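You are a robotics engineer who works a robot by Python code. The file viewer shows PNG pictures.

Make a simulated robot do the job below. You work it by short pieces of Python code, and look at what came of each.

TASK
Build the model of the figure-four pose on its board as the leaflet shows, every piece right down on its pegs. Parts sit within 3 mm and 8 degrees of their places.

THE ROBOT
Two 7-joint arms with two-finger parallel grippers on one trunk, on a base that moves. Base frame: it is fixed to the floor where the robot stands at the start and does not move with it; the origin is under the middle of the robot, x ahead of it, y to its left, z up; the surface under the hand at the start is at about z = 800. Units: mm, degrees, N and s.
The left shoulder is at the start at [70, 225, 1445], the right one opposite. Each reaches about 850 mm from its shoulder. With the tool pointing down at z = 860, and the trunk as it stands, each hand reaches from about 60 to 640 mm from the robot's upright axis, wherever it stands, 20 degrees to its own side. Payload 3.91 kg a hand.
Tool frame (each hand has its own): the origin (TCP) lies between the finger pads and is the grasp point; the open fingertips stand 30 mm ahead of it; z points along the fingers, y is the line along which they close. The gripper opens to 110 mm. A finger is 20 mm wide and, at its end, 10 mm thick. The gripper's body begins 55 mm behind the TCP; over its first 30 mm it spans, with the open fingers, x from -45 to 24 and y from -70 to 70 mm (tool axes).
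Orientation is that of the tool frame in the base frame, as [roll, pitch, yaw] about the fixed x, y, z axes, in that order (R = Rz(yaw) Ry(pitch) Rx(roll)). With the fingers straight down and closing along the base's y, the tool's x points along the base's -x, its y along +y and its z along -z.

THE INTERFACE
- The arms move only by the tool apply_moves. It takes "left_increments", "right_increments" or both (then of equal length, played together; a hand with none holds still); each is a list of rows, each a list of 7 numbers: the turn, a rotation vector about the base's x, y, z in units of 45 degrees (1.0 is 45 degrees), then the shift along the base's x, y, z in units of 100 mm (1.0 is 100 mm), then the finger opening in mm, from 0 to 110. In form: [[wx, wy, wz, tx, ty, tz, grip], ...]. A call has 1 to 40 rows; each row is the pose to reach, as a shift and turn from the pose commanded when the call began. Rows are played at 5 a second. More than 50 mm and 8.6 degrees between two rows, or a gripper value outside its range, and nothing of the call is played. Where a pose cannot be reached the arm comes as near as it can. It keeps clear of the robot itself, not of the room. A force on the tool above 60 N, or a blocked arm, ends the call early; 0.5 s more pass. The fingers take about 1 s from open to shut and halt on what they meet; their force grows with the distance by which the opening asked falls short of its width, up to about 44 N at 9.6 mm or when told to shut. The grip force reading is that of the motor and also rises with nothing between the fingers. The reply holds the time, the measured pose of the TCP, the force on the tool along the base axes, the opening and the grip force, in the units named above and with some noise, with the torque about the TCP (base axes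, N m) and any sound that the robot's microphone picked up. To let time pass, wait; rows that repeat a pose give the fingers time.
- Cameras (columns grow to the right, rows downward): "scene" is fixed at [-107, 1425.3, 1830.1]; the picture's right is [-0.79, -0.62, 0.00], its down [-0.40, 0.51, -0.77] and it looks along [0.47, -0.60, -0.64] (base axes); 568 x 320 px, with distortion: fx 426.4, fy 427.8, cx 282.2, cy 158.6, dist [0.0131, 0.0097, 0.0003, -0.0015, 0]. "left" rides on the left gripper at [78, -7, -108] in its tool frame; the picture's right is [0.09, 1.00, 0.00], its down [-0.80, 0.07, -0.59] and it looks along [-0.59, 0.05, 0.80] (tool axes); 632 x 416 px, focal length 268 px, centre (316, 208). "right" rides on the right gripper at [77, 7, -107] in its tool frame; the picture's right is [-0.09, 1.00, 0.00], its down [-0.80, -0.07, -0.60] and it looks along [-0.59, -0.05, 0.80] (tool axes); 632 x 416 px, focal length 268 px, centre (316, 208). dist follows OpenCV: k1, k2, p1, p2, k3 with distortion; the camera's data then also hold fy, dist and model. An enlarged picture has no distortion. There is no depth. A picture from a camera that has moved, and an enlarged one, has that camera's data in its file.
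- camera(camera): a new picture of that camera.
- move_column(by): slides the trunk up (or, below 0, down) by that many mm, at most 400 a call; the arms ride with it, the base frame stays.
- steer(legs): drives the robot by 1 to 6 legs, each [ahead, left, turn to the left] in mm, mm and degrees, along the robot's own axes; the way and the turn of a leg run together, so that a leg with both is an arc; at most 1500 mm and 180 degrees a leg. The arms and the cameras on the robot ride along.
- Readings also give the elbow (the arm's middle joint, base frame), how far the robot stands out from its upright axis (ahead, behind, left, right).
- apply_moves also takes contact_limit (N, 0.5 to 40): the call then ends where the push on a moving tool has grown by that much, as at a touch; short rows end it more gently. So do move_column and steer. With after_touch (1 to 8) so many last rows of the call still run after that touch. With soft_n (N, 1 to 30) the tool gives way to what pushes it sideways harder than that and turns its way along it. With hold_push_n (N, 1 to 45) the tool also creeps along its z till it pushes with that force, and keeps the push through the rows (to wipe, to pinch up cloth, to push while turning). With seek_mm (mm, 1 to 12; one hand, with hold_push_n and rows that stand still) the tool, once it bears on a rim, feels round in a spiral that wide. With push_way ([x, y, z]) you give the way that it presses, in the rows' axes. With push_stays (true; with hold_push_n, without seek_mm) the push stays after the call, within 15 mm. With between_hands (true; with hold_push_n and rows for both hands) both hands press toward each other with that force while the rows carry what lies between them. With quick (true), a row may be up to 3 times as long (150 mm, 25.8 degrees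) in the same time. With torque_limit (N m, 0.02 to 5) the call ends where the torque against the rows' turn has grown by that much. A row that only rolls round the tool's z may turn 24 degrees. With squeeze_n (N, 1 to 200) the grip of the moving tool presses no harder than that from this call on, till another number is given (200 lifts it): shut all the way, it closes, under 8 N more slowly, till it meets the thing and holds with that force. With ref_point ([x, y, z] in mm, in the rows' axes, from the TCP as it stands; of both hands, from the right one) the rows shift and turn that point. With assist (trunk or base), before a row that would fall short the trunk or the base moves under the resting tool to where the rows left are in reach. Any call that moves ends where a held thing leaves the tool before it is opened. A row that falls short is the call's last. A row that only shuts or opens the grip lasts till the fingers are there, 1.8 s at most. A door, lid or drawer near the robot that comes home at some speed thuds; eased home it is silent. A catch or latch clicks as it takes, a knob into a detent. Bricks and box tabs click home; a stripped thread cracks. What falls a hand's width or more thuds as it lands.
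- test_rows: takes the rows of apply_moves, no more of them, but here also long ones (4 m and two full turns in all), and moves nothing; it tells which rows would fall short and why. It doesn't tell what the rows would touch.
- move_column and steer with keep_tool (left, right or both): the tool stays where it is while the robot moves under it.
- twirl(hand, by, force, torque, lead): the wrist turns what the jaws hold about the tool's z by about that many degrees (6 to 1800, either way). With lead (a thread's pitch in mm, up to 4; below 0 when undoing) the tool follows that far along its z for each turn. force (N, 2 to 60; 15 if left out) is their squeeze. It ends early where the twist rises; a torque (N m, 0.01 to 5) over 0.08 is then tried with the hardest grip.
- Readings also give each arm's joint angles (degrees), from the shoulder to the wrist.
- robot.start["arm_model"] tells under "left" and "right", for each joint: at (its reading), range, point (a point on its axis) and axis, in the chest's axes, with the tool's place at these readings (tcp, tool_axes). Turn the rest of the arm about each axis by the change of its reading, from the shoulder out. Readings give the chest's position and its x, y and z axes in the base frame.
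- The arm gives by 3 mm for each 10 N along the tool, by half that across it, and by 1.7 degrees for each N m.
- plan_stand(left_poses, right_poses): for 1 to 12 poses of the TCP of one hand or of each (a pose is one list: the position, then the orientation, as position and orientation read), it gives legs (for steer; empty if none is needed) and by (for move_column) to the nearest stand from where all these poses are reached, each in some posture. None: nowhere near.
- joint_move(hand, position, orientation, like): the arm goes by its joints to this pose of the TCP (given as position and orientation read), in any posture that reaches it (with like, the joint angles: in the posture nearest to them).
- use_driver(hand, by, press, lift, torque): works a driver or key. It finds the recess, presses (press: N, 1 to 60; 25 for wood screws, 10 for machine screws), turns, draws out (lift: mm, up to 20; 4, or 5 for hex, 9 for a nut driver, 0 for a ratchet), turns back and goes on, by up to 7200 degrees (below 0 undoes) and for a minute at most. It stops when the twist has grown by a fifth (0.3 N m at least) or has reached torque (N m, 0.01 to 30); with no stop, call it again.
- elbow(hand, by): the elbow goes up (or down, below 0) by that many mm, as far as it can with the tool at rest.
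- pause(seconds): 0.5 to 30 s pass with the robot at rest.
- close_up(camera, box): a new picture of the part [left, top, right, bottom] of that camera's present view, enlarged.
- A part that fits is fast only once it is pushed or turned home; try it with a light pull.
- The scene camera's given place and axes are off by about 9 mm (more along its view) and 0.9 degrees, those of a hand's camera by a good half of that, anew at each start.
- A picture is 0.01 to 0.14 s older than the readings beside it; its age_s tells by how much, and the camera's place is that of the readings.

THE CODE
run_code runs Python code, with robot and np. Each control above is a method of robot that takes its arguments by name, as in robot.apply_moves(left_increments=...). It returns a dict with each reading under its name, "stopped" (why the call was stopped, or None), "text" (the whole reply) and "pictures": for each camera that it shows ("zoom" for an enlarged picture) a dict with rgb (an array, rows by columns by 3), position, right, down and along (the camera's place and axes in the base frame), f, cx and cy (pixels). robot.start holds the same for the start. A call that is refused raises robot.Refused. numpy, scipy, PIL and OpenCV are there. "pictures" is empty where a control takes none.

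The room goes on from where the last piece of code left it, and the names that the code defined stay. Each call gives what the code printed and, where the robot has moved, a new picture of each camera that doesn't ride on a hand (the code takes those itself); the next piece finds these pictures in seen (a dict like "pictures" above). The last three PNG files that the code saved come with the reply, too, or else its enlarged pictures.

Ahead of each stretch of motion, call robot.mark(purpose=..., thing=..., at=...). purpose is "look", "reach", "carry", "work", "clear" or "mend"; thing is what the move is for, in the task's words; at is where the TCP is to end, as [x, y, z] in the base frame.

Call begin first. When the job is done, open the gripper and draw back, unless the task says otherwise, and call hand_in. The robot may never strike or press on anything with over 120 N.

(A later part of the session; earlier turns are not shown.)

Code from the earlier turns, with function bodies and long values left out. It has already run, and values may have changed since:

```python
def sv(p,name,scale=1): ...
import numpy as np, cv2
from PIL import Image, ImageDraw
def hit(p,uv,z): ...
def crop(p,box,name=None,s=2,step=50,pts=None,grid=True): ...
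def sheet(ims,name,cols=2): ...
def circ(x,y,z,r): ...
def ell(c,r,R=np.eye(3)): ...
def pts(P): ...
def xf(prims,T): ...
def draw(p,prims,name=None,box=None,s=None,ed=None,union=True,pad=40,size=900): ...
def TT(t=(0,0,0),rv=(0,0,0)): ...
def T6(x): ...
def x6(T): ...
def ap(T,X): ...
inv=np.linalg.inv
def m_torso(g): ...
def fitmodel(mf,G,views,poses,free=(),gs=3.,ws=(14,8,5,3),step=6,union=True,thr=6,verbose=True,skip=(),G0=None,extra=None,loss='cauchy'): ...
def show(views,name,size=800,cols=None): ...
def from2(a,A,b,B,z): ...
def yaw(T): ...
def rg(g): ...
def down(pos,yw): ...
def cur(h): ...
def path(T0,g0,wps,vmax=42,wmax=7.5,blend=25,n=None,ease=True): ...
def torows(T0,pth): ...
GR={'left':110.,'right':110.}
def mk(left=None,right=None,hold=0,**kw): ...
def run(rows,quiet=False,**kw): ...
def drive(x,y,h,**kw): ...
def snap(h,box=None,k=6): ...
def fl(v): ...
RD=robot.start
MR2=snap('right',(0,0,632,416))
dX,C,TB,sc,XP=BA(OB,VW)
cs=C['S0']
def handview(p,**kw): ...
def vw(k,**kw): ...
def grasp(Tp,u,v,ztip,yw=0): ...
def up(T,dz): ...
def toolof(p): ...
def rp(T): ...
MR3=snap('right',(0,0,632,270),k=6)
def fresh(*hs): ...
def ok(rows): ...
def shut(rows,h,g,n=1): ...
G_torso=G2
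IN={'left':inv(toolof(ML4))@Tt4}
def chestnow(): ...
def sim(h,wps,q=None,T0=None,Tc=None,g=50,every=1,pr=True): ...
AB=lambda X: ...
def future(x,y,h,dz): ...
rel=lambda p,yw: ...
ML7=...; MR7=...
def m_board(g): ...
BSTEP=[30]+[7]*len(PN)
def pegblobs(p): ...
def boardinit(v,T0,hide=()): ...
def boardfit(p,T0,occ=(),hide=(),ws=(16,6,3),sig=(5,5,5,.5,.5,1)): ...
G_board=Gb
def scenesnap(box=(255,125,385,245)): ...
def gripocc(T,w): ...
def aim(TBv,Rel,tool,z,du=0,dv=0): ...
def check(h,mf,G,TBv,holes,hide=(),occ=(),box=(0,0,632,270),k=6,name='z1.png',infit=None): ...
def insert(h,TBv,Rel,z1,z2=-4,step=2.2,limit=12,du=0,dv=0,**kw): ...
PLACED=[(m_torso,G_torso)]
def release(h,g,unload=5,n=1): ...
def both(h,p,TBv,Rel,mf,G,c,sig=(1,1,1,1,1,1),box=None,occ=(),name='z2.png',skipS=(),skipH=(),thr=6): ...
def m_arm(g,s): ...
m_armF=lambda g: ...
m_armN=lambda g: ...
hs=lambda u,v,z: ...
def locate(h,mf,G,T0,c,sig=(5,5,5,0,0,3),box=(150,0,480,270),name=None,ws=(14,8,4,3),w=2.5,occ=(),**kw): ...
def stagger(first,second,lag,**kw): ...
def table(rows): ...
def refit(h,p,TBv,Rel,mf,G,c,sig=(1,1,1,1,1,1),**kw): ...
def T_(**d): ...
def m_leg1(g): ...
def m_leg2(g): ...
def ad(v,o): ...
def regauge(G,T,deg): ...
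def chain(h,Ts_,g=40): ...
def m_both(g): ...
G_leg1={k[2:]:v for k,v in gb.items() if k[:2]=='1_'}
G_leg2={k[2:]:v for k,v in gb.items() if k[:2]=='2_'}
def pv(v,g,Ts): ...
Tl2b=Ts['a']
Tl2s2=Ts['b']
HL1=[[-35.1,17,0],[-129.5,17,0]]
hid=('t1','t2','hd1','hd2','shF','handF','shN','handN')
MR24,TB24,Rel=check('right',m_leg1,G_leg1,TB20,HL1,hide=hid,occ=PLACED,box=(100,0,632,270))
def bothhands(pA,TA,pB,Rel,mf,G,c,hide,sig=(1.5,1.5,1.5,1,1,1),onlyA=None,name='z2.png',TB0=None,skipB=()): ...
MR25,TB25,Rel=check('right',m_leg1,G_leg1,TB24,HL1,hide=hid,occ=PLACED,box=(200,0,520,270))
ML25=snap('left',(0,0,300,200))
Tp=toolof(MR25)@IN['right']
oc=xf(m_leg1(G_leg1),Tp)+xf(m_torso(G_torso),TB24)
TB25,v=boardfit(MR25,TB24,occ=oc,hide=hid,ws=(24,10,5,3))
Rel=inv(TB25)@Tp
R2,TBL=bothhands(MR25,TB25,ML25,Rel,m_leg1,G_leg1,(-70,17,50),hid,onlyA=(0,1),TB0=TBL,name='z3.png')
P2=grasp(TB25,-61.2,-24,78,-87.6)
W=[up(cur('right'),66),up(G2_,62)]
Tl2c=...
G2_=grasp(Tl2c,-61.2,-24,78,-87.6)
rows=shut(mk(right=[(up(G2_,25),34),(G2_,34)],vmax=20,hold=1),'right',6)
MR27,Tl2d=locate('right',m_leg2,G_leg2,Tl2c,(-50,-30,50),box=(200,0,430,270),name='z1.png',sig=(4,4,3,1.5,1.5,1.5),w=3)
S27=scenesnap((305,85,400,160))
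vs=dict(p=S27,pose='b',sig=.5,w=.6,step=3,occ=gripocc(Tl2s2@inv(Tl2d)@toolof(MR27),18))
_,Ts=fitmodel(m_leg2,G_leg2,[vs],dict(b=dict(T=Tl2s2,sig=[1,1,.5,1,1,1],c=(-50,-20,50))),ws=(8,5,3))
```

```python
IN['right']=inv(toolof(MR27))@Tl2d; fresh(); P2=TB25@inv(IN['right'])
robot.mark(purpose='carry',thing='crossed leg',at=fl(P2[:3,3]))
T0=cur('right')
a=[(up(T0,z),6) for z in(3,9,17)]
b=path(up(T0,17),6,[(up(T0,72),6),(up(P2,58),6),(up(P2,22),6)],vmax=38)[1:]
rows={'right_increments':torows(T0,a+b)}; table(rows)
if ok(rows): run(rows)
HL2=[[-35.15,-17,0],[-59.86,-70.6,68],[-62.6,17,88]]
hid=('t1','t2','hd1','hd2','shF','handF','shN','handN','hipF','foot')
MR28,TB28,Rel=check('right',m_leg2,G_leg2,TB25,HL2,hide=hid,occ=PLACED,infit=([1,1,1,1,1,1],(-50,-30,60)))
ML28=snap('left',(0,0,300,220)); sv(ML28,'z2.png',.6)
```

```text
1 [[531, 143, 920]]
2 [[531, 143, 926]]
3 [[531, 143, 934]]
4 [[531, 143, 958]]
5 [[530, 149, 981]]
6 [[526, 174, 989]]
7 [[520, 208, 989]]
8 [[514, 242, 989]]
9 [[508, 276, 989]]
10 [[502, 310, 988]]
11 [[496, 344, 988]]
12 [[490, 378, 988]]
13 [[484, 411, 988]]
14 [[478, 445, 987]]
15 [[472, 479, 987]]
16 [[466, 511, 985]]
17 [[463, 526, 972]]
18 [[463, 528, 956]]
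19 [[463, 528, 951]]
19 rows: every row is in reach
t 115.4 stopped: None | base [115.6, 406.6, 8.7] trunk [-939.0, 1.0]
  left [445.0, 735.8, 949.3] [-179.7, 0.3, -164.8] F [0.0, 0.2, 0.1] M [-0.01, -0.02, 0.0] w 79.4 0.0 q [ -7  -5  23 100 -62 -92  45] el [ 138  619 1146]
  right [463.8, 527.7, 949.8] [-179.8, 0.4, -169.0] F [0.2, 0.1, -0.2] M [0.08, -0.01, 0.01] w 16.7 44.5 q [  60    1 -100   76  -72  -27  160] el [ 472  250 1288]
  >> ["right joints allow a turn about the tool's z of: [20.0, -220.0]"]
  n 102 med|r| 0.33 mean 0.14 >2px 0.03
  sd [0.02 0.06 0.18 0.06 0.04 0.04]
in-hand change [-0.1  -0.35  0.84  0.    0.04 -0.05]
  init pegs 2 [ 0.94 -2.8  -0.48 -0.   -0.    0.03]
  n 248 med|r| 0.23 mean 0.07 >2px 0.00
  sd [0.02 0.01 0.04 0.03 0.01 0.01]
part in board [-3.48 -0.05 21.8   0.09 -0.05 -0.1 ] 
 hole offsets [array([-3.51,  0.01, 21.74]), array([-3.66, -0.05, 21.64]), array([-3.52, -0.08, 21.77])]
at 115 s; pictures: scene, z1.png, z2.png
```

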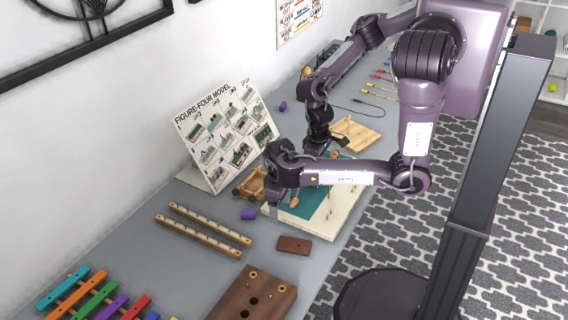

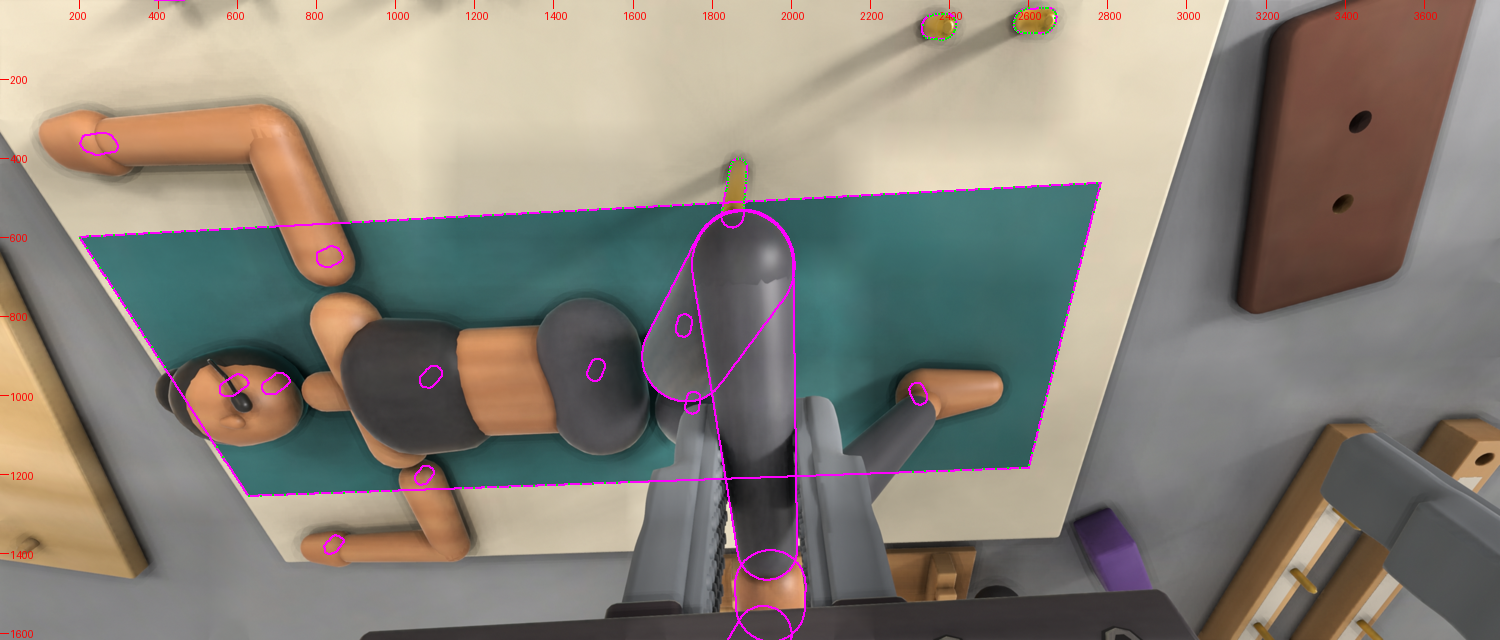

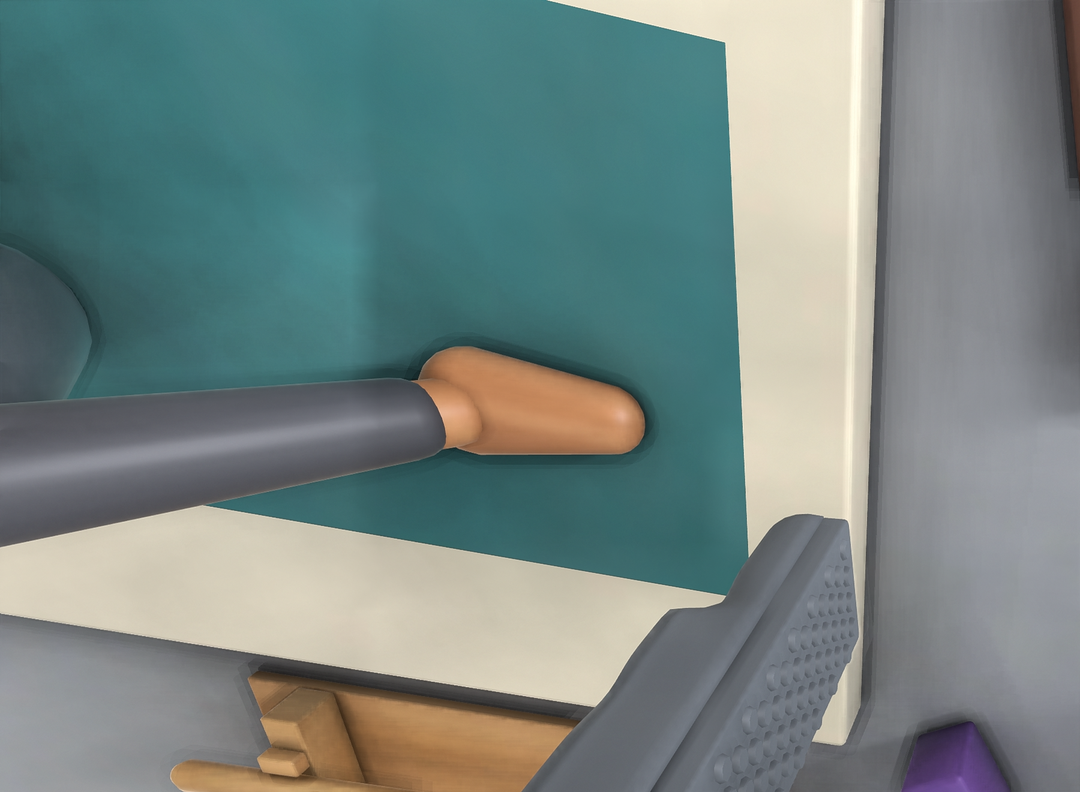

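```python
R2=refit('right',MR28,TB28,Rel,m_leg2,G_leg2,(-50,-30,60)); print([(ap(R2,q)-q).round(2) for q in np.array(HL2)])
v=handview(ML28,pose='a',step=BSTEP,skip=range(1,19)); v['occ']+=xf(m_leg1(G_leg1),TBL)
_,Ts=fitmodel(m_board,G_board,[v],dict(a=dict(T=TBL,sig=(1,1,1,.03,.03,.2),c=(-130,0,0))),ws=(8,4,3),union=False); TBL2=Ts['a']
va=handview(MR28,pose='a',step=8,w=1.5,pre=TB28); va['occ']+=xf(m_leg2(G_leg2),TB28@R2)
V=[va,handview(ML28,pose='a',step=8,w=2,pre=TBL2,bias=.7)]
_,Ts=fitmodel(m_leg1,G_leg1,V,dict(a=dict(T=np.eye(4),sig=(1,1,1,2,.5,.5),c=(-80,17,0))),ws=(8,4,3)); L1=Ts['a']; print(rp(L1),'peg',ap(L1,(-62.7,17,92))); show(V,'z1.png',800)
```

```text
n 176 med|r| 0.31 mean 0.12 >2px 0.02
  sd [0.02 0.04 0.14 0.05 0.03 0.03]
[array([-3.64, -0.36, 22.68]), array([-3.77, -0.37, 22.62]), array([-3.55, -0.39, 22.72])]
  n 64 med|r| 0.04 mean 0.00 >2px 0.00
  sd [0.05 0.05 0.12 0.03 0.03 0.04]
  n 120 med|r| 0.40 mean 0.30 >2px 0.12
  n 303 med|r| 0.52 mean 0.24 >2px 0.08
  sd [0.02 0.03 0.03 0.03 0.04 0.03]
[-0.76 -0.37 -1.03  0.02  0.16  0.07] peg [-63.22  16.52  91.15]
at 115 s; pictures: z1.png
```

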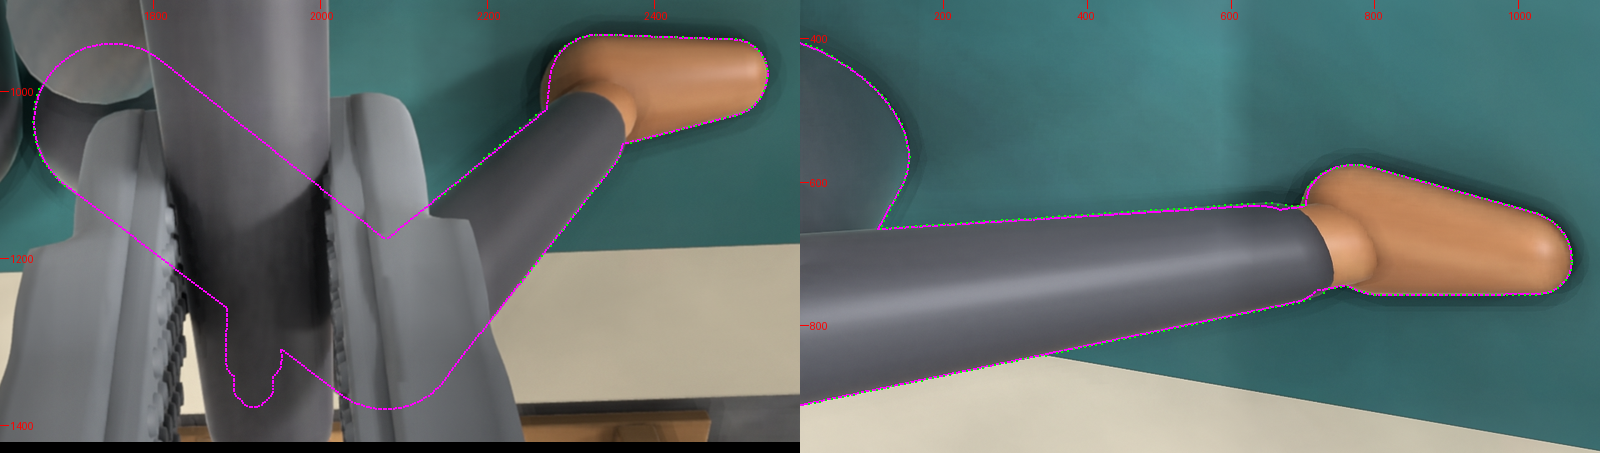

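```python
Rel=Rel@T6(x6(inv(Rel)@R2)*.5); IN['right']=inv(toolof(MR28))@TB28@Rel; fresh()
run(mk(right=[(aim(TB28,Rel,cur('right'),13,du=-.2),6)],n=3,hold=1))
MR29,TB29,Rel=check('right',m_leg2,G_leg2,TB28,HL2,hide=hid,occ=PLACED,box=(0,0,520,230))
```

```text
t 116.5 stopped: None | base [115.6, 406.6, 8.7] trunk [-939.0, 1.0]
  left [445.0, 735.7, 949.3] [-179.7, 0.3, -164.8] F [-0.5, -0.2, 0.7] M [-0.01, -0.01, 0.01] w 79.4 0.1 q [ -7  -5  23 100 -62 -92  45] el [ 138  619 1146]
  right [463.0, 524.4, 942.5] [-179.8, 0.4, -169.0] F [0.5, 0.1, -1.6] M [0.02, 0.03, -0.03] w 16.7 43.6 q [  59    2 -100   75  -71  -27  159] el [ 472  249 1287]
  >> ["right joints allow a turn about the tool's z of: [30.0, -220.0]"]
  init pegs 2 [-1.66  0.6  -0.1  -0.   -0.    0.07]
  n 260 med|r| 0.28 mean 0.08 >2px 0.00
  sd [0.02 0.01 0.04 0.03 0.01 0.01]
part in board [ 0.31  0.23 13.37  0.11 -0.05 -0.14] 
 hole offsets [array([ 0.27,  0.32, 13.31]), array([ 0.08,  0.25, 13.19]), array([ 0.28,  0.22, 13.35])]
at 117 s; pictures: scene, z1.png
```

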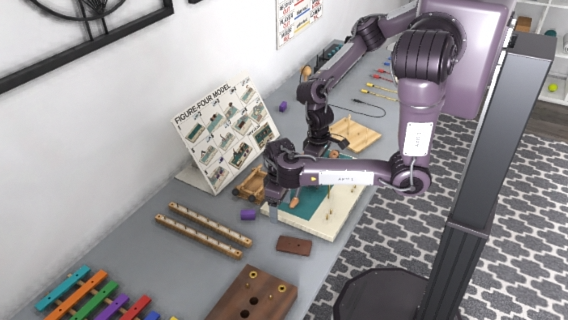

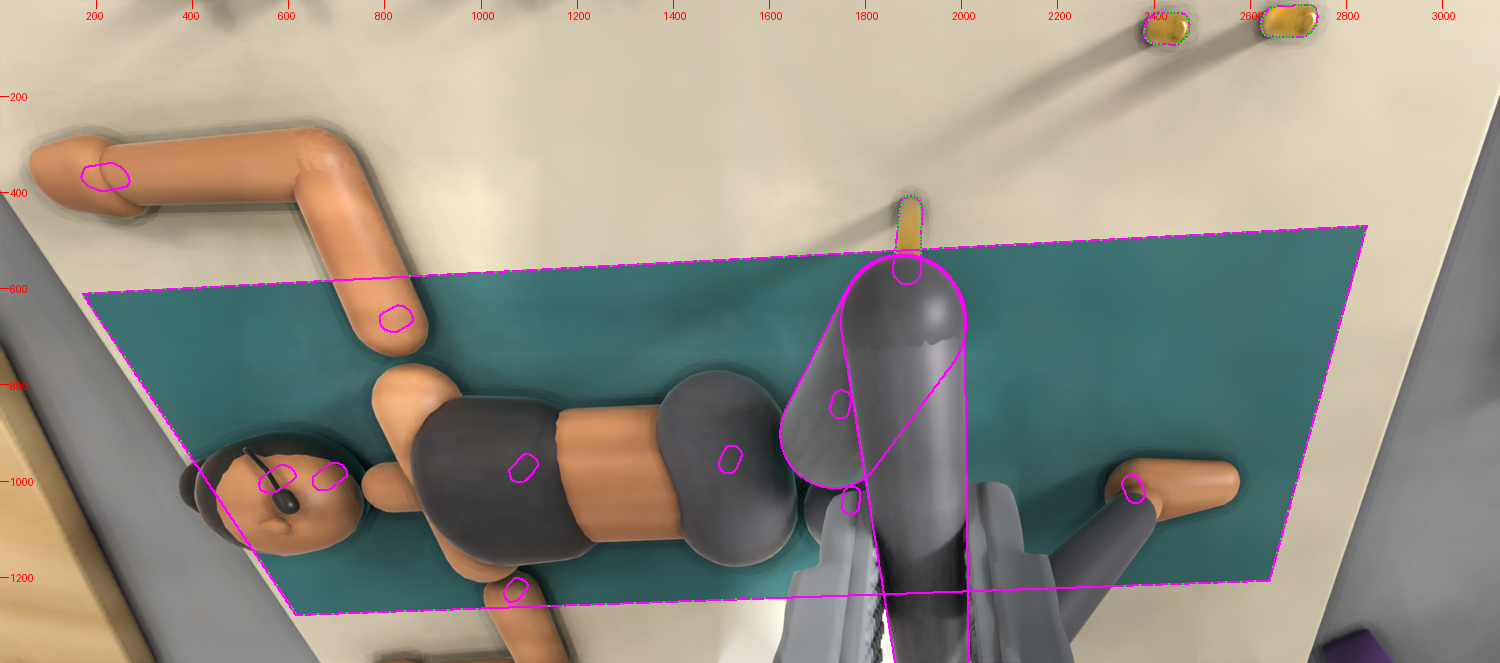

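```python
robot.mark(purpose='work',thing='crossed leg',at=fl(aim(TB29,Rel,cur('right'),0)[:3,3]))
insert('right',TB29,Rel,11.5,z2=-5,limit=10,du=-.1)
MR30,TB30,Rel=check('right',m_leg2,G_leg2,TB29,HL2,hide=hid,occ=PLACED,box=(0,0,520,270),infit=([1,1,1,2,2,1],(-50,-30,60)))
```

```text
t 118.9 stopped: stopped in row 8 (right hand): the force on the tool changed by as much as was asked; the commanded pose now lies on the row's line, as far along as the tool got | base [115.6, 406.6, 8.7] trunk [-939.0, 1.0]
  left [445.1, 735.9, 949.4] [-179.7, 0.3, -164.8] F [-0.1, 0.0, -1.1] M [-0.01, 0.01, 0.01] w 79.4 0.1 q [ -7  -5  23 100 -62 -92  45] el [ 133  621 1145]
  right [465.6, 524.5, 927.6] [-179.8, 0.4, -168.4] F [0.2, 0.3, 0.1] M [-0.02, -0.04, 0.05] w 16.9 44.4 q [  58    1 -101   72  -69  -27  157] el [ 468  250 1284]
  >> ["right joints allow a turn about the tool's z of: [160.0, -360.0]", "stopped in row 8 (right hand): the force on the tool changed by as much as was asked; the commanded pose now lies on the row's line, as far along as the tool got"]
  n 106 med|r| 0.36 mean 0.24 >2px 0.04
  sd [0.03 0.06 0.18 0.06 0.05 0.03]
in-hand change [-0.03 -0.81  0.07 -0.33  0.07 -0.18]
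  init pegs 2 [ 1.48  0.55 -0.76 -0.   -0.    0.04]
  n 260 med|r| 0.28 mean 0.08 >2px 0.01
  sd [0.02 0.01 0.04 0.03 0.01 0.01]
part in board [ 0.34  1.04  0.07  0.08 -0.08  0.35] 
 hole offsets [array([ 0.45,  0.82, -0.  ]), array([ 0.67,  0.57, -0.12]), array([0.11, 0.53, 0.01])]
at 119 s; pictures: scene, z1.png
```

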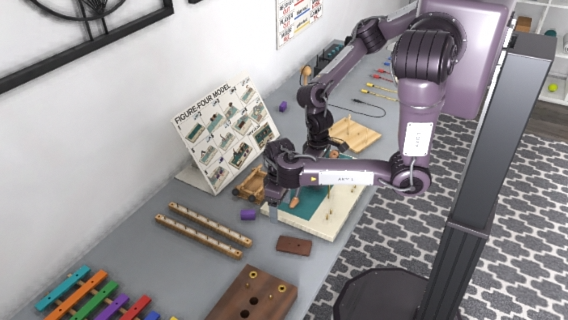

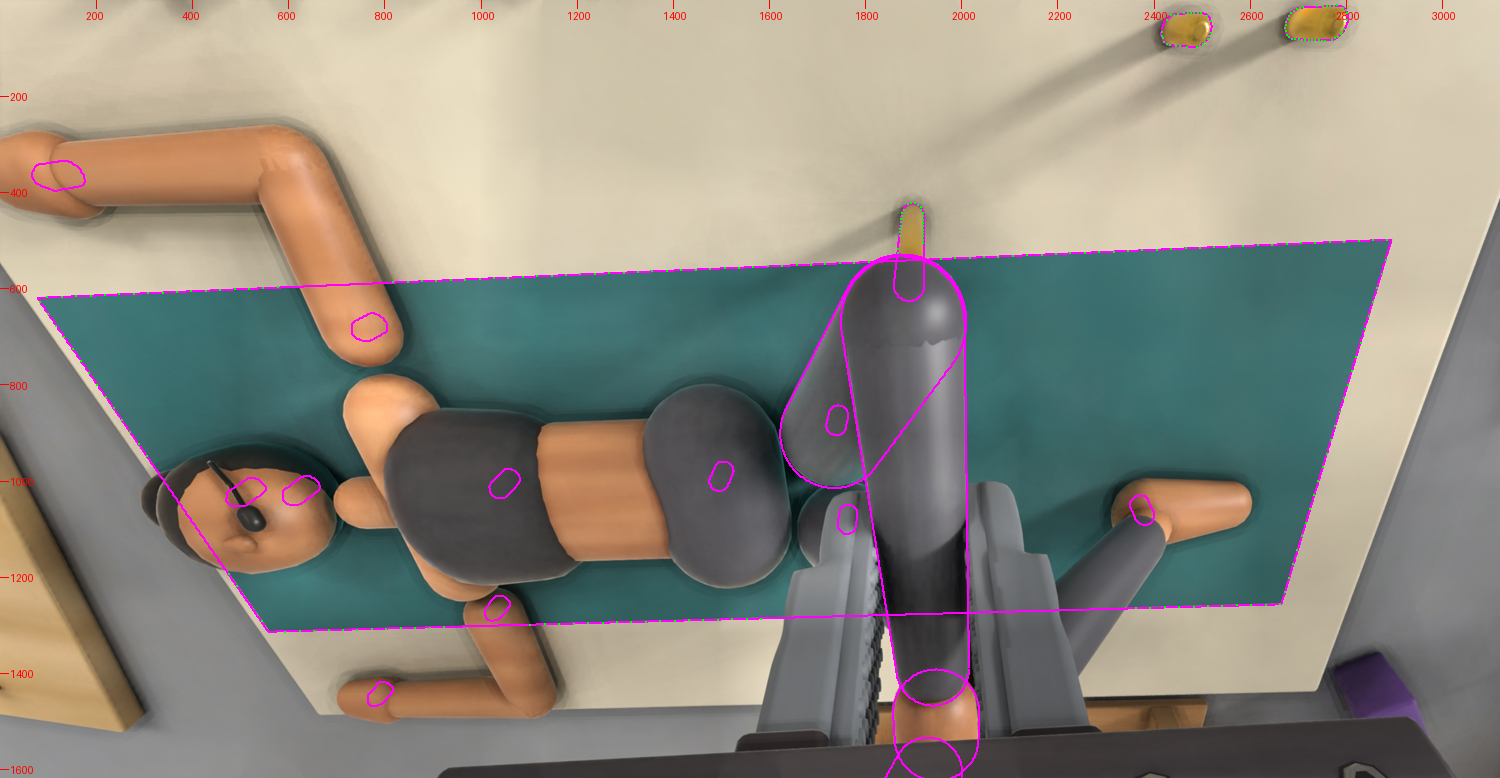

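```python
ML30=snap('left',(230,0,430,260))
a=crop(ML30,(250,0,1000,750),s=1,grid=False); b=crop(MR28,(3050,0,3792,820),s=.9,grid=False)
c=crop(MR2,(0,1180,320,1560),s=2.2,grid=False).rotate(180)
sheet([a,b,c],'z1.png',3)
a=crop(ML7,(3200,850,3620,1250),s=1.6,grid=False); b=crop(MR7,(380,600,820,980),s=1.6,grid=False); c=crop(MR3,(600,1150,1250,1600),s=1.1,grid=False).rotate(180)
sheet([a,b,c],'z2.png',3)
```

```text
at 119 s; pictures: none, as the robot has not moved
```

View /workdir/runs/start0/z1.png

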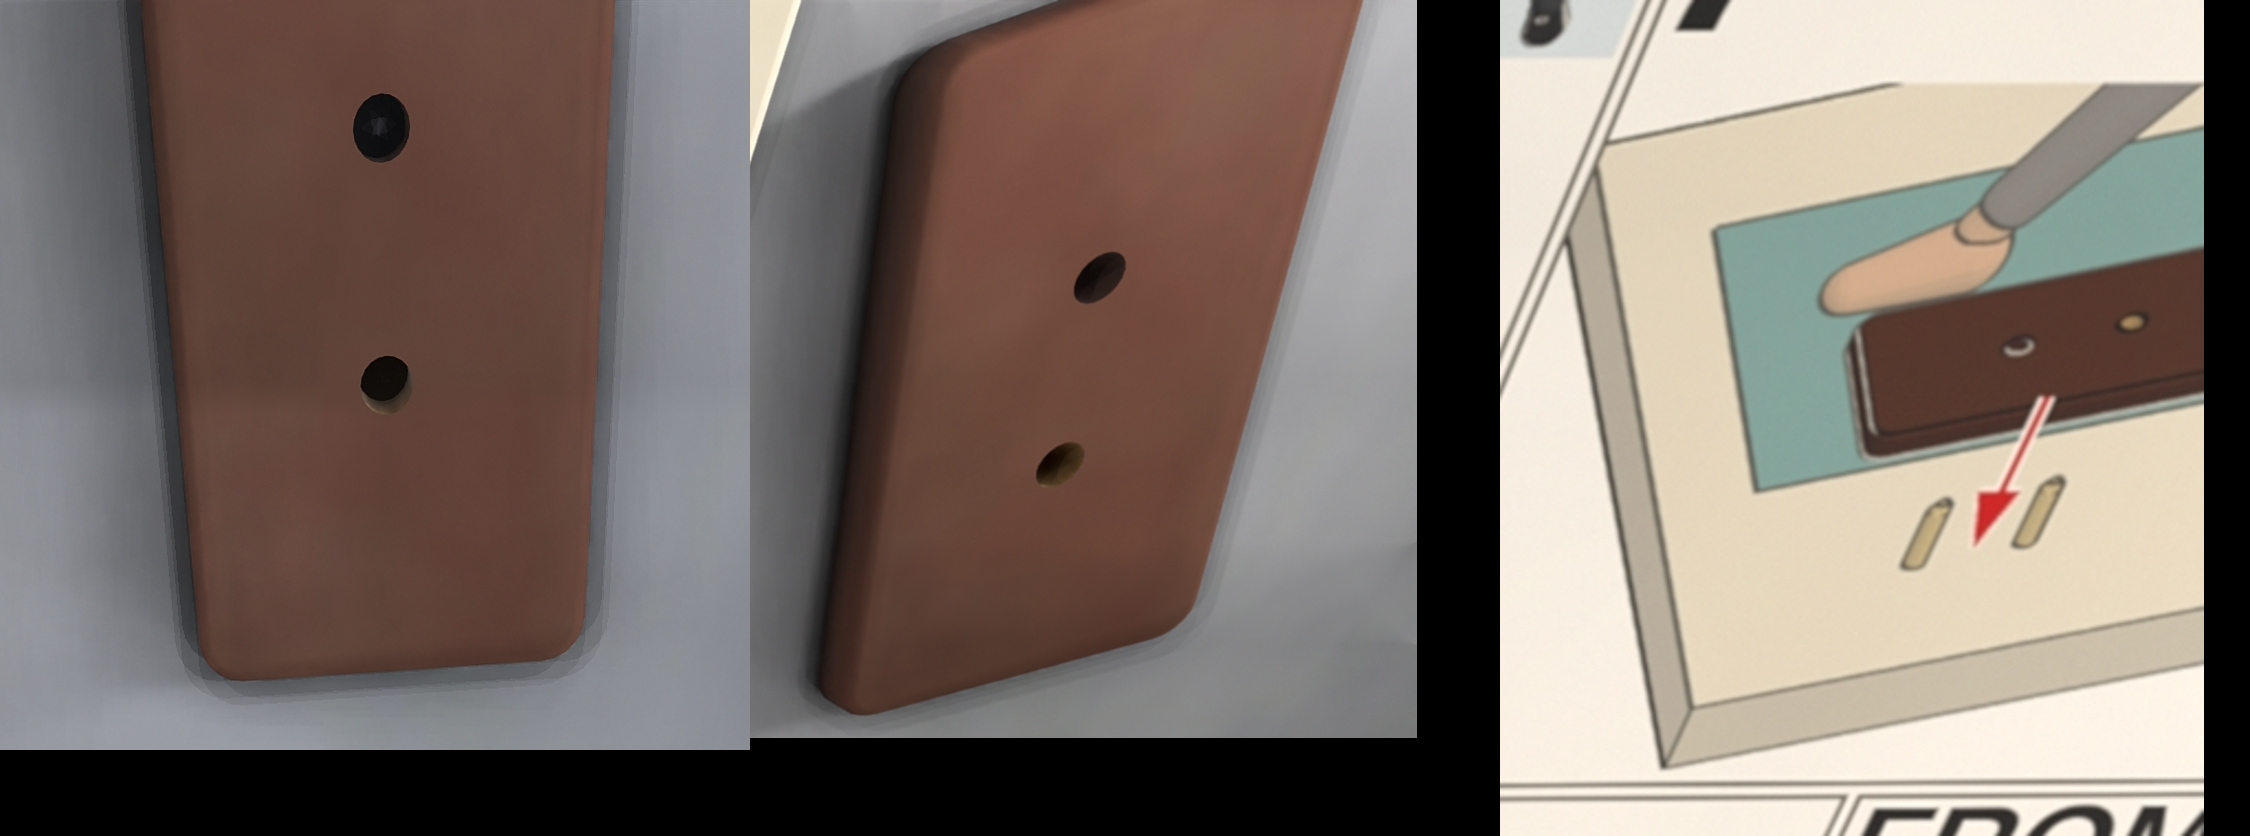

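View /workdir/runs/start0/z2.png

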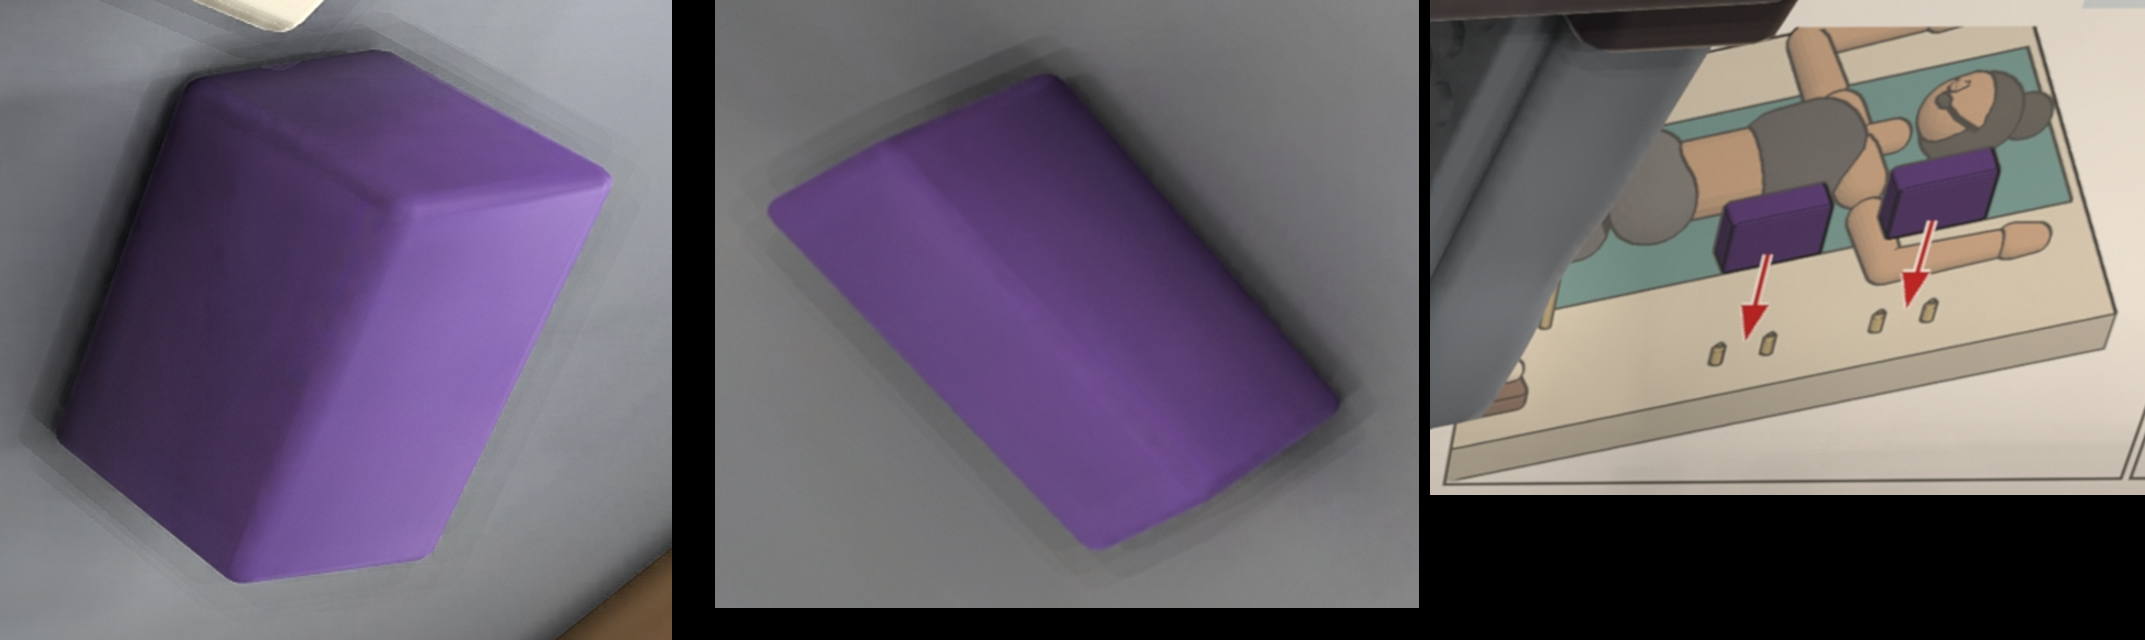

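```python
def m_blk(g):
    b=[ell([-135.3+i*(g['a']-g['r']),-106.8+j*(g['b']-g['r']),z],[g['r'],g['r'],g['rz']]) for i in(1,-1) for j in(1,-1) for z in(g['rz'],g['t']-g['rz'])]
    return [b,[pts(circ(-121.3,-106.8,g['t'],g['h1']))],[pts(circ(-149.3,-106.8,g['t'],g['h2']))]]
G_blk=dict(a=52.5,b=28,r=4.5,rz=4.5,t=11,h1=3.3,h2=3.4)
hA=hit(cs,np.array([964,854])/.7,807.2); hB=XP['bh2']; Tk=from2((-121.3,-106.8),hA,(-149.3,-106.8),hB,796); print(rp(Tk),np.linalg.norm(hA-hB))
c_=(-135.3,-106.8,5); sg=[4,4,3,0,0,2]
pL=handview(ML30)['p']
def two(mk_,**kw): return [dict(mk_,only=(0,),**kw),dict(mk_,only=(1,2),**{**kw,'step':3})]
V=two(dict(p=cs,pose='a',sig=.5,w=.5),step=5)+two(vw('ML0',pose='a'),step=10)+two(handview(ML30,pose='b',w=2),step=14)+two(handview(MR28,pose='c',w=2),step=14)
ps={k:dict(T=Tk,sig=sg,c=c_) for k in'abc'}
_,Ts=fitmodel(m_blk,G_blk,V,ps,ws=(16,8),verbose=False)
G_blk,Ts=fitmodel(m_blk,G_blk,V,{k:dict(T=Ts[k],sig=sg,c=c_) for k in'abc'},free=list(G_blk),gs=1.5,ws=(6,4,3))
print(rg(G_blk)); [print(k,ap(Ts[k],(-135.3,-106.8,0)),yaw(Ts[k])) for k in'abc']
TkL=Ts['b']
sheet([draw(V[i]['p'],V[i]['prims']+V[i+1]['prims'],size=480,union=False) for i in(0,2,4,6)],'z1.png',4)
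```

```text
[472.86 889.42 796.     0.     0.    25.14] 27.54353746710236
  n 116 med|r| 0.25 mean 0.16 >2px 0.00
  n 26 med|r| 0.14 mean -0.10 >2px 0.00
  n 144 med|r| 0.23 mean -0.14 >2px 0.00
  n 66 med|r| 0.18 mean -0.07 >2px 0.00
  n 120 med|r| 0.13 mean -0.03 >2px 0.00
  n 118 med|r| 0.22 mean 0.15 >2px 0.03
  n 97 med|r| 0.15 mean 0.08 >2px 0.03
  n 112 med|r| 0.20 mean -0.16 >2px 0.00
  sd [0.03 0.02 0.06 0.04 0.02 0.01 0.15 0.03 0.07 0.12 0.15 0.04]
{'a': 51.83, 'b': 27.97, 'r': 5.99, 'rz': 1.43, 't': 10.01, 'h1': 3.4, 'h2': 3.44}
a [396.06 735.18 797.17] 24.19125195497807
b [397.16 736.55 798.03] 24.265633952418014
c [396.49 735.17 797.  ] 24.04273935039699
at 119 s; pictures: z1.png
```

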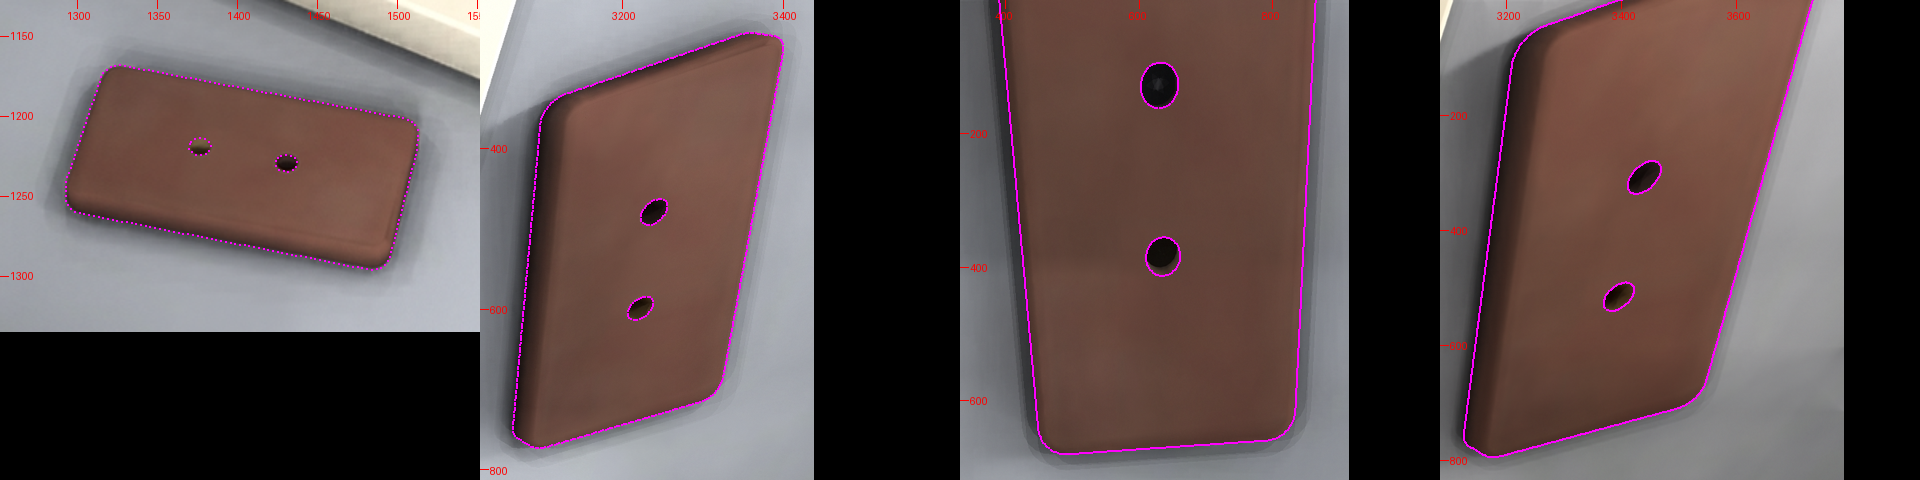

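```python
robot.mark(purpose='clear',thing='crossed leg',at=fl(up(cur('right'),70)[:3,3]))
release('right',34,unload=0); PLACED.append((m_leg2,G_leg2)); fresh()
x,y,h=RD['robot x, y, heading']; Tb=TT((x,y,0),(0,0,h))
Gk=grasp(TkL,-135.3,-106.8,1.8,180); Pk=grasp(TBL2,-135.3,-106.8,1.8,180); print(rp(Gk),rp(Pk))
R_=[(up(cur('right'),68),34),(Tb@down([370,-290,1000],-178),56)]; L_=[(up(Gk,45),74)]
chain('left',[up(Gk,45),Gk,up(Gk,70),up(Pk,45),Pk,up(Pk,100)]); sim('left',[up(Gk,45),Gk,up(Gk,70),up(Pk,45),Pk],every=5)
rows=mk(left=L_,right=R_); table(rows)
robot.mark(purpose='reach',thing='blanket',at=fl(Gk[:3,3]))
if ok(rows):
    run(rows)
    def fitblk(p,T0,sig,pre=np.eye(4),ws=(12,6,3),name='z1.png',occ=()):
        V=two(handview(p,pose='a',w=2.5,pre=pre),step=14)
        for v in V: v['occ']=v['occ']+list(occ)
        _,Ts=fitmodel(m_blk,G_blk,V,dict(a=dict(T=T0,sig=sig,c=(-135.3,-106.8,5))),ws=ws)
        draw(V[0]['p'],V[0]['prims']+V[1]['prims'],name,union=False,size=800); return Ts['a']
    ML31=snap('left',(180,0,460,270)); Tk31=fitblk(ML31,TkL,[4,4,3,0,0,1]); print(ap(Tk31,(-135.3,-106.8,0)),rp(inv(Tk31)@toolof(ML31)))
```

```text
[ 397.16  736.55  829.83 -180.      0.   -155.73] [ 372.07  586.28  854.37 -179.96   -0.17   99.04]
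6 every row is in reach
    1 [ -8  -4  22  99 -62 -91  46] el [ 128  622 1145]
    6 [-17  11   9  93 -48 -72  57] el [  75  691 1157]
    11 [-17  11   7 100 -63 -76  48] el [  72  686 1157]
    16 [-15  19  -8 101 -67 -73  36] el [  78  724 1165]
    21 [-10  25 -23 102 -68 -70  20] el [ 102  753 1170]
    26 [ -3  30 -40  95 -51 -63   3] el [ 129  779 1178]
1 [[446, 737, 947], [464, 524, 936]]
2 [[443, 737, 944], [464, 524, 956]]
3 [[439, 737, 938], [465, 520, 986]]
4 [[435, 737, 931], [469, 494, 997]]
5 [[431, 737, 925], [476, 457, 997]]
6 [[426, 737, 918], [482, 420, 998]]
7 [[422, 737, 912], [489, 383, 998]]
8 [[417, 737, 905], [495, 346, 998]]
9 [[413, 737, 898], [502, 309, 999]]
10 [[409, 737, 892], [508, 272, 999]]
11 [[404, 737, 885], [515, 235, 999]]
12 [[400, 737, 879], [521, 202, 1000]]
13 [[398, 737, 876], [524, 182, 1000]]
14 [[397, 737, 875], [525, 176, 1000]]
14 rows: every row is in reach
t 123.8 stopped: None | base [115.6, 406.6, 8.7] trunk [-939.0, 1.0]
  left [394.0, 735.8, 875.4] [-179.9, -0.1, -155.7] F [0.4, -0.3, -0.3] M [-0.02, 0.02, 0.01] w 74.3 0.1 q [-18  10  10  95 -46 -73  54] el [  66  682 1159]
  right [526.4, 175.9, 999.1] [179.8, -0.3, -169.3] F [0.7, -0.1, -0.1] M [-0.02, 0.05, 0.02] w 55.9 0.1 q [  68   65 -101  108  -63  -18  128] el [ 392  -42 1386]
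  >> ["left joints allow a turn about the tool's z of: [300.0, -150.0]", "right joints allow a turn about the tool's z of: [40.0, -310.0]"]
  n 202 med|r| 0.63 mean -0.45 >2px 0.00
  n 128 med|r| 0.49 mean 0.21 >2px 0.02
  sd [0.02 0.01 0.04 0.02]
[396.31 735.31 798.01] [-136.07 -106.74   77.45 -179.92   -0.1  -179.96]
at 124 s; pictures: scene, z1.png
```

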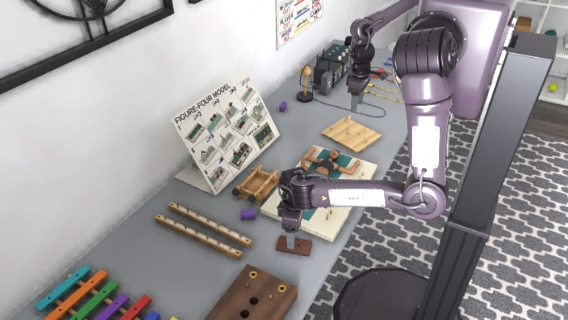

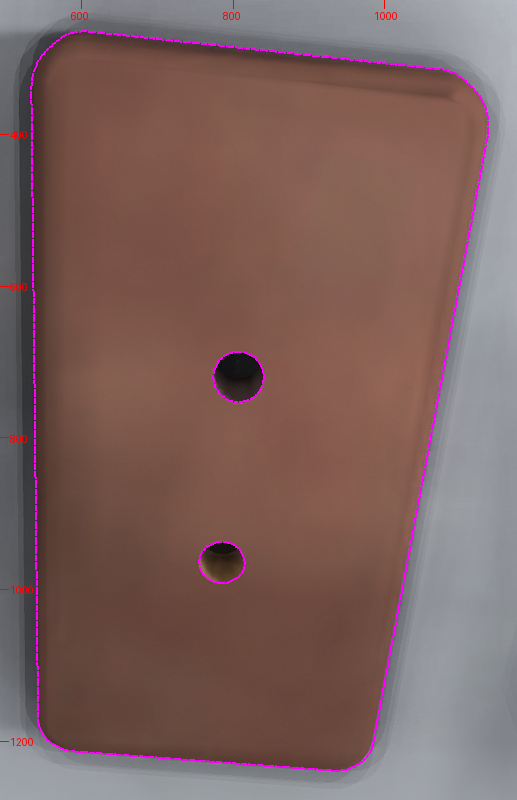

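```python
import inspect
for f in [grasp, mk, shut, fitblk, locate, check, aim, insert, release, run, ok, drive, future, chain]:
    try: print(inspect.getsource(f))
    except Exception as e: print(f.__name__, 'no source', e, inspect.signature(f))
print(GR, x6(Tk31), x6(TBL2))
```

```text
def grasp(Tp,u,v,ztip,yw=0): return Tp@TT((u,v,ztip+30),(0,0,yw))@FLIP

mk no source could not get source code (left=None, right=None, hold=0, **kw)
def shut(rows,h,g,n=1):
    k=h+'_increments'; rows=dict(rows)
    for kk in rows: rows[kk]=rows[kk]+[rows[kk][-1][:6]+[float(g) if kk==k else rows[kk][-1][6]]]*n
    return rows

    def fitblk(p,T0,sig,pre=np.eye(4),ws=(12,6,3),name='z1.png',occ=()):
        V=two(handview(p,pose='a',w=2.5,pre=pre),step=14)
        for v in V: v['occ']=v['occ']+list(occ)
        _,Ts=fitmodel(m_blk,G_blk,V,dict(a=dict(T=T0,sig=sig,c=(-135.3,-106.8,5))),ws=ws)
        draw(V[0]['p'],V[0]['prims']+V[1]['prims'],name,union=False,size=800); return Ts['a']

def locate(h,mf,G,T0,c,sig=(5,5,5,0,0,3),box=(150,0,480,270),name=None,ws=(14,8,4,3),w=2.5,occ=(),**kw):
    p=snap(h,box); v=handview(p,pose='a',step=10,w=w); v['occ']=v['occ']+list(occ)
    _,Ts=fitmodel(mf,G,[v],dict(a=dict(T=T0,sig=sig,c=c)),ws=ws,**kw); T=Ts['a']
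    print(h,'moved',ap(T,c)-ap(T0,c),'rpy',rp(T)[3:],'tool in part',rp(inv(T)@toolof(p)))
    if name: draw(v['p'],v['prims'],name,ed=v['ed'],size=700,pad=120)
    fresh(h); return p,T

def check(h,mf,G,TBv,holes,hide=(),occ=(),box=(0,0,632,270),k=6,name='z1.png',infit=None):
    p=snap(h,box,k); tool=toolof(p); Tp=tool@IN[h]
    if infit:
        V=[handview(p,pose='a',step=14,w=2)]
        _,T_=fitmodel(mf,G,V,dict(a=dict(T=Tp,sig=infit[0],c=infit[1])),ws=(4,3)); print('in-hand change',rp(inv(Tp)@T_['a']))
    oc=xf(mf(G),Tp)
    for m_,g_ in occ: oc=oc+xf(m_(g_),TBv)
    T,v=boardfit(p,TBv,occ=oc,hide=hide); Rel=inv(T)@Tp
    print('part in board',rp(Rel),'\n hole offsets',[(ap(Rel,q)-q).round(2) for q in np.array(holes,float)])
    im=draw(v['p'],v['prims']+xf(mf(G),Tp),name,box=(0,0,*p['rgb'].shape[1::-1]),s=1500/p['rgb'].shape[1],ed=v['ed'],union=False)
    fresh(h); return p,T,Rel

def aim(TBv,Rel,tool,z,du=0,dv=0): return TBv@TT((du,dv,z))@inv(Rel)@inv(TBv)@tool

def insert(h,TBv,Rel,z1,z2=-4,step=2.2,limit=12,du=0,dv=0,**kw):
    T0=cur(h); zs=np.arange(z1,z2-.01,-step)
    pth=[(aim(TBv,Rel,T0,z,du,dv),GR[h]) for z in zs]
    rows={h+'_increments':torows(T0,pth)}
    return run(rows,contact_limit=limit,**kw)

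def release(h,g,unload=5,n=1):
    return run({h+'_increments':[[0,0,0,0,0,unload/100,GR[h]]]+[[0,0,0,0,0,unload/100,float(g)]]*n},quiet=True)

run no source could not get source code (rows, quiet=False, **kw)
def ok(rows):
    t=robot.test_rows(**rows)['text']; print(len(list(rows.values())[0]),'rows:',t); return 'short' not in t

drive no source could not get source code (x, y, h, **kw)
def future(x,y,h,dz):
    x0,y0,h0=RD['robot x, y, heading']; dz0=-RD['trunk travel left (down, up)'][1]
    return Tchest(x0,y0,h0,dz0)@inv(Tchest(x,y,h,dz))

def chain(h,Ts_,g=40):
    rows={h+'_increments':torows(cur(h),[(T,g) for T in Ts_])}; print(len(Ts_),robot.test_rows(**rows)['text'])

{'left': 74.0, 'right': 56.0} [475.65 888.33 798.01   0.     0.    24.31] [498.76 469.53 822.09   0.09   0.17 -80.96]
at 124 s; pictures: none, as the robot has not moved
```

```python
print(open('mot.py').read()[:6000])
fresh(); Gk=grasp(Tk31,-135.3,-106.8,1.8,180); print(rp(Gk), rp(cur('left')))
rows=shut(mk(left=[(Gk,72)]),'left',44); ok(rows)
```

```text
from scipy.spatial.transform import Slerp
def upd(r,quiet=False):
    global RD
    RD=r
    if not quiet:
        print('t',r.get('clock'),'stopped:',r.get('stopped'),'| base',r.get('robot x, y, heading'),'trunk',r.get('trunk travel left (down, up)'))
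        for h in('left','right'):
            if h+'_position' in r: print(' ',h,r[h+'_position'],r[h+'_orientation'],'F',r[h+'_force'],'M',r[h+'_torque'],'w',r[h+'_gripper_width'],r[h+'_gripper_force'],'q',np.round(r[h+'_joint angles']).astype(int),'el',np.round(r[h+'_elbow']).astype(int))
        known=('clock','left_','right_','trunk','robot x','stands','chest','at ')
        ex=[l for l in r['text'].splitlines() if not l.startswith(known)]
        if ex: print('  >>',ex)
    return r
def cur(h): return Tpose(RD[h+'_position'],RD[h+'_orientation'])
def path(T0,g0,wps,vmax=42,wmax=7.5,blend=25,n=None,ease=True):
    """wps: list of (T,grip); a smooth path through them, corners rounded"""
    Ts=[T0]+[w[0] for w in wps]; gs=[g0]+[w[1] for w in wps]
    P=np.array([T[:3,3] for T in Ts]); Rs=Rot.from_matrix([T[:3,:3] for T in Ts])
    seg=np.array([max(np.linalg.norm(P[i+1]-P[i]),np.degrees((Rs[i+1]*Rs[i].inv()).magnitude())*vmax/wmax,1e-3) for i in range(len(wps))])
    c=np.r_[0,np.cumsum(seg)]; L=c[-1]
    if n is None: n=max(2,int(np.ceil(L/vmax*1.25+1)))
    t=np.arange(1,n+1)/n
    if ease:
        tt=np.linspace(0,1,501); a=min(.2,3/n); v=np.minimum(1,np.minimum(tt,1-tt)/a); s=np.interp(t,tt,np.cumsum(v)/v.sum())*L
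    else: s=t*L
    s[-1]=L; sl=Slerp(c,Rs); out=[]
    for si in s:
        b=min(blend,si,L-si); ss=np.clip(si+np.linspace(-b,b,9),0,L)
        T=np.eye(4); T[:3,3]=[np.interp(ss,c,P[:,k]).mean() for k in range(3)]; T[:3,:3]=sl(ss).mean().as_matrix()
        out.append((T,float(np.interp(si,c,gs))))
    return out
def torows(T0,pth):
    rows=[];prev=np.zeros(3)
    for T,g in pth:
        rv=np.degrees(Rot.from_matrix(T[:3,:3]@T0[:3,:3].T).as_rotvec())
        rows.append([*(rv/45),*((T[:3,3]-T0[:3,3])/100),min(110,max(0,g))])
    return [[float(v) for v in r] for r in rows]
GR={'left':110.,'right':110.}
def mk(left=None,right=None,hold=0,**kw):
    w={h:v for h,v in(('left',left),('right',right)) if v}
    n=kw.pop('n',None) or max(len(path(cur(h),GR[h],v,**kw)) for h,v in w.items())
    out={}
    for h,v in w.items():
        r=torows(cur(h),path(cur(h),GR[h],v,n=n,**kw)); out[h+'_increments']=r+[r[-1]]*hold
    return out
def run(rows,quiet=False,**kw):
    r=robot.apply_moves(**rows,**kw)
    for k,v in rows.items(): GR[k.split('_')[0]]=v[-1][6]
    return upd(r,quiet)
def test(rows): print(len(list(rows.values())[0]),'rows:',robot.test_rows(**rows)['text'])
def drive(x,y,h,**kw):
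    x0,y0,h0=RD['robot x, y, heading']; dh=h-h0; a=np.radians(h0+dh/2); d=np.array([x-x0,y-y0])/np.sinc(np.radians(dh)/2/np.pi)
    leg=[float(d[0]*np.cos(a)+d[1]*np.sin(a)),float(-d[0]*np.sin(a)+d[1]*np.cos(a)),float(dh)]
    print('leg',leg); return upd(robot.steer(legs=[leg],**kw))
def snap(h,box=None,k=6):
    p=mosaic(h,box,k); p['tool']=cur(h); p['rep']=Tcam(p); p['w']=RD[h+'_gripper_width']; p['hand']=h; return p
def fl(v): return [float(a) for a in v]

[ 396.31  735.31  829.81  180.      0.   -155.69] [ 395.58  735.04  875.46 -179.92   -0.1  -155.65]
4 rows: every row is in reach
at 124 s; pictures: scene
```

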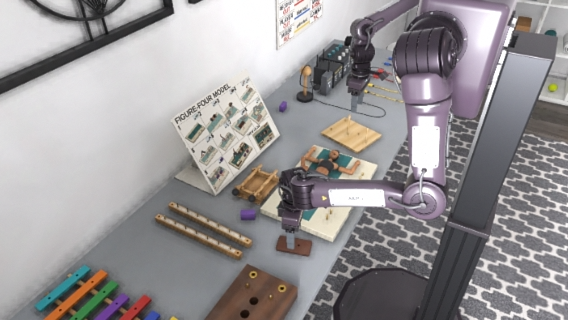

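```python
robot.mark(purpose='reach',thing='blanket',at=fl(Gk[:3,3]))
run(rows)
p=snap('left',(150,0,480,270)); 
Tk32=fitblk(p,Tk31,(3,3,1.5,1,1,2),name='z1.png')
IN['left']=inv(toolof(p))@Tk32
print(rp(Tk32), ap(Tk32,(-135.3,-106.8,0)), rp(inv(IN['left'])))
pk32=p
```

```text
t 125.3 stopped: None | base [115.6, 406.6, 8.7] trunk [-939.0, 1.0]
  left [395.3, 734.1, 831.1] [180.0, 0.1, -155.7] F [-1.1, -0.6, 5.8] M [-0.01, 0.09, 0.01] w 54.5 43.8 q [-16  15   1  86 -37 -65  52] el [  81  709 1161]
  right [527.3, 176.4, 1000.2] [179.7, -0.3, -169.3] F [0.2, 0.7, 0.1] M [-0.01, 0.0, -0.01] w 55.9 0.1 q [  68   65 -101  108  -63  -18  128] el [ 392  -47 1384]
  >> ["left joints allow a turn about the tool's z of: [320.0, -120.0]"]
  n 171 med|r| 0.59 mean -0.53 >2px 0.12
  n 157 med|r| 0.68 mean 0.47 >2px 0.01
  sd [0.01 0.01 0.03 0.12 0.07 0.02]
[475.91 887.69 797.17  -0.73  -0.04  24.27] [396.46 734.72 798.44] [-135.97 -107.12   32.76  179.15    0.03 -179.9 ]
at 125 s; pictures: scene, z1.png
```

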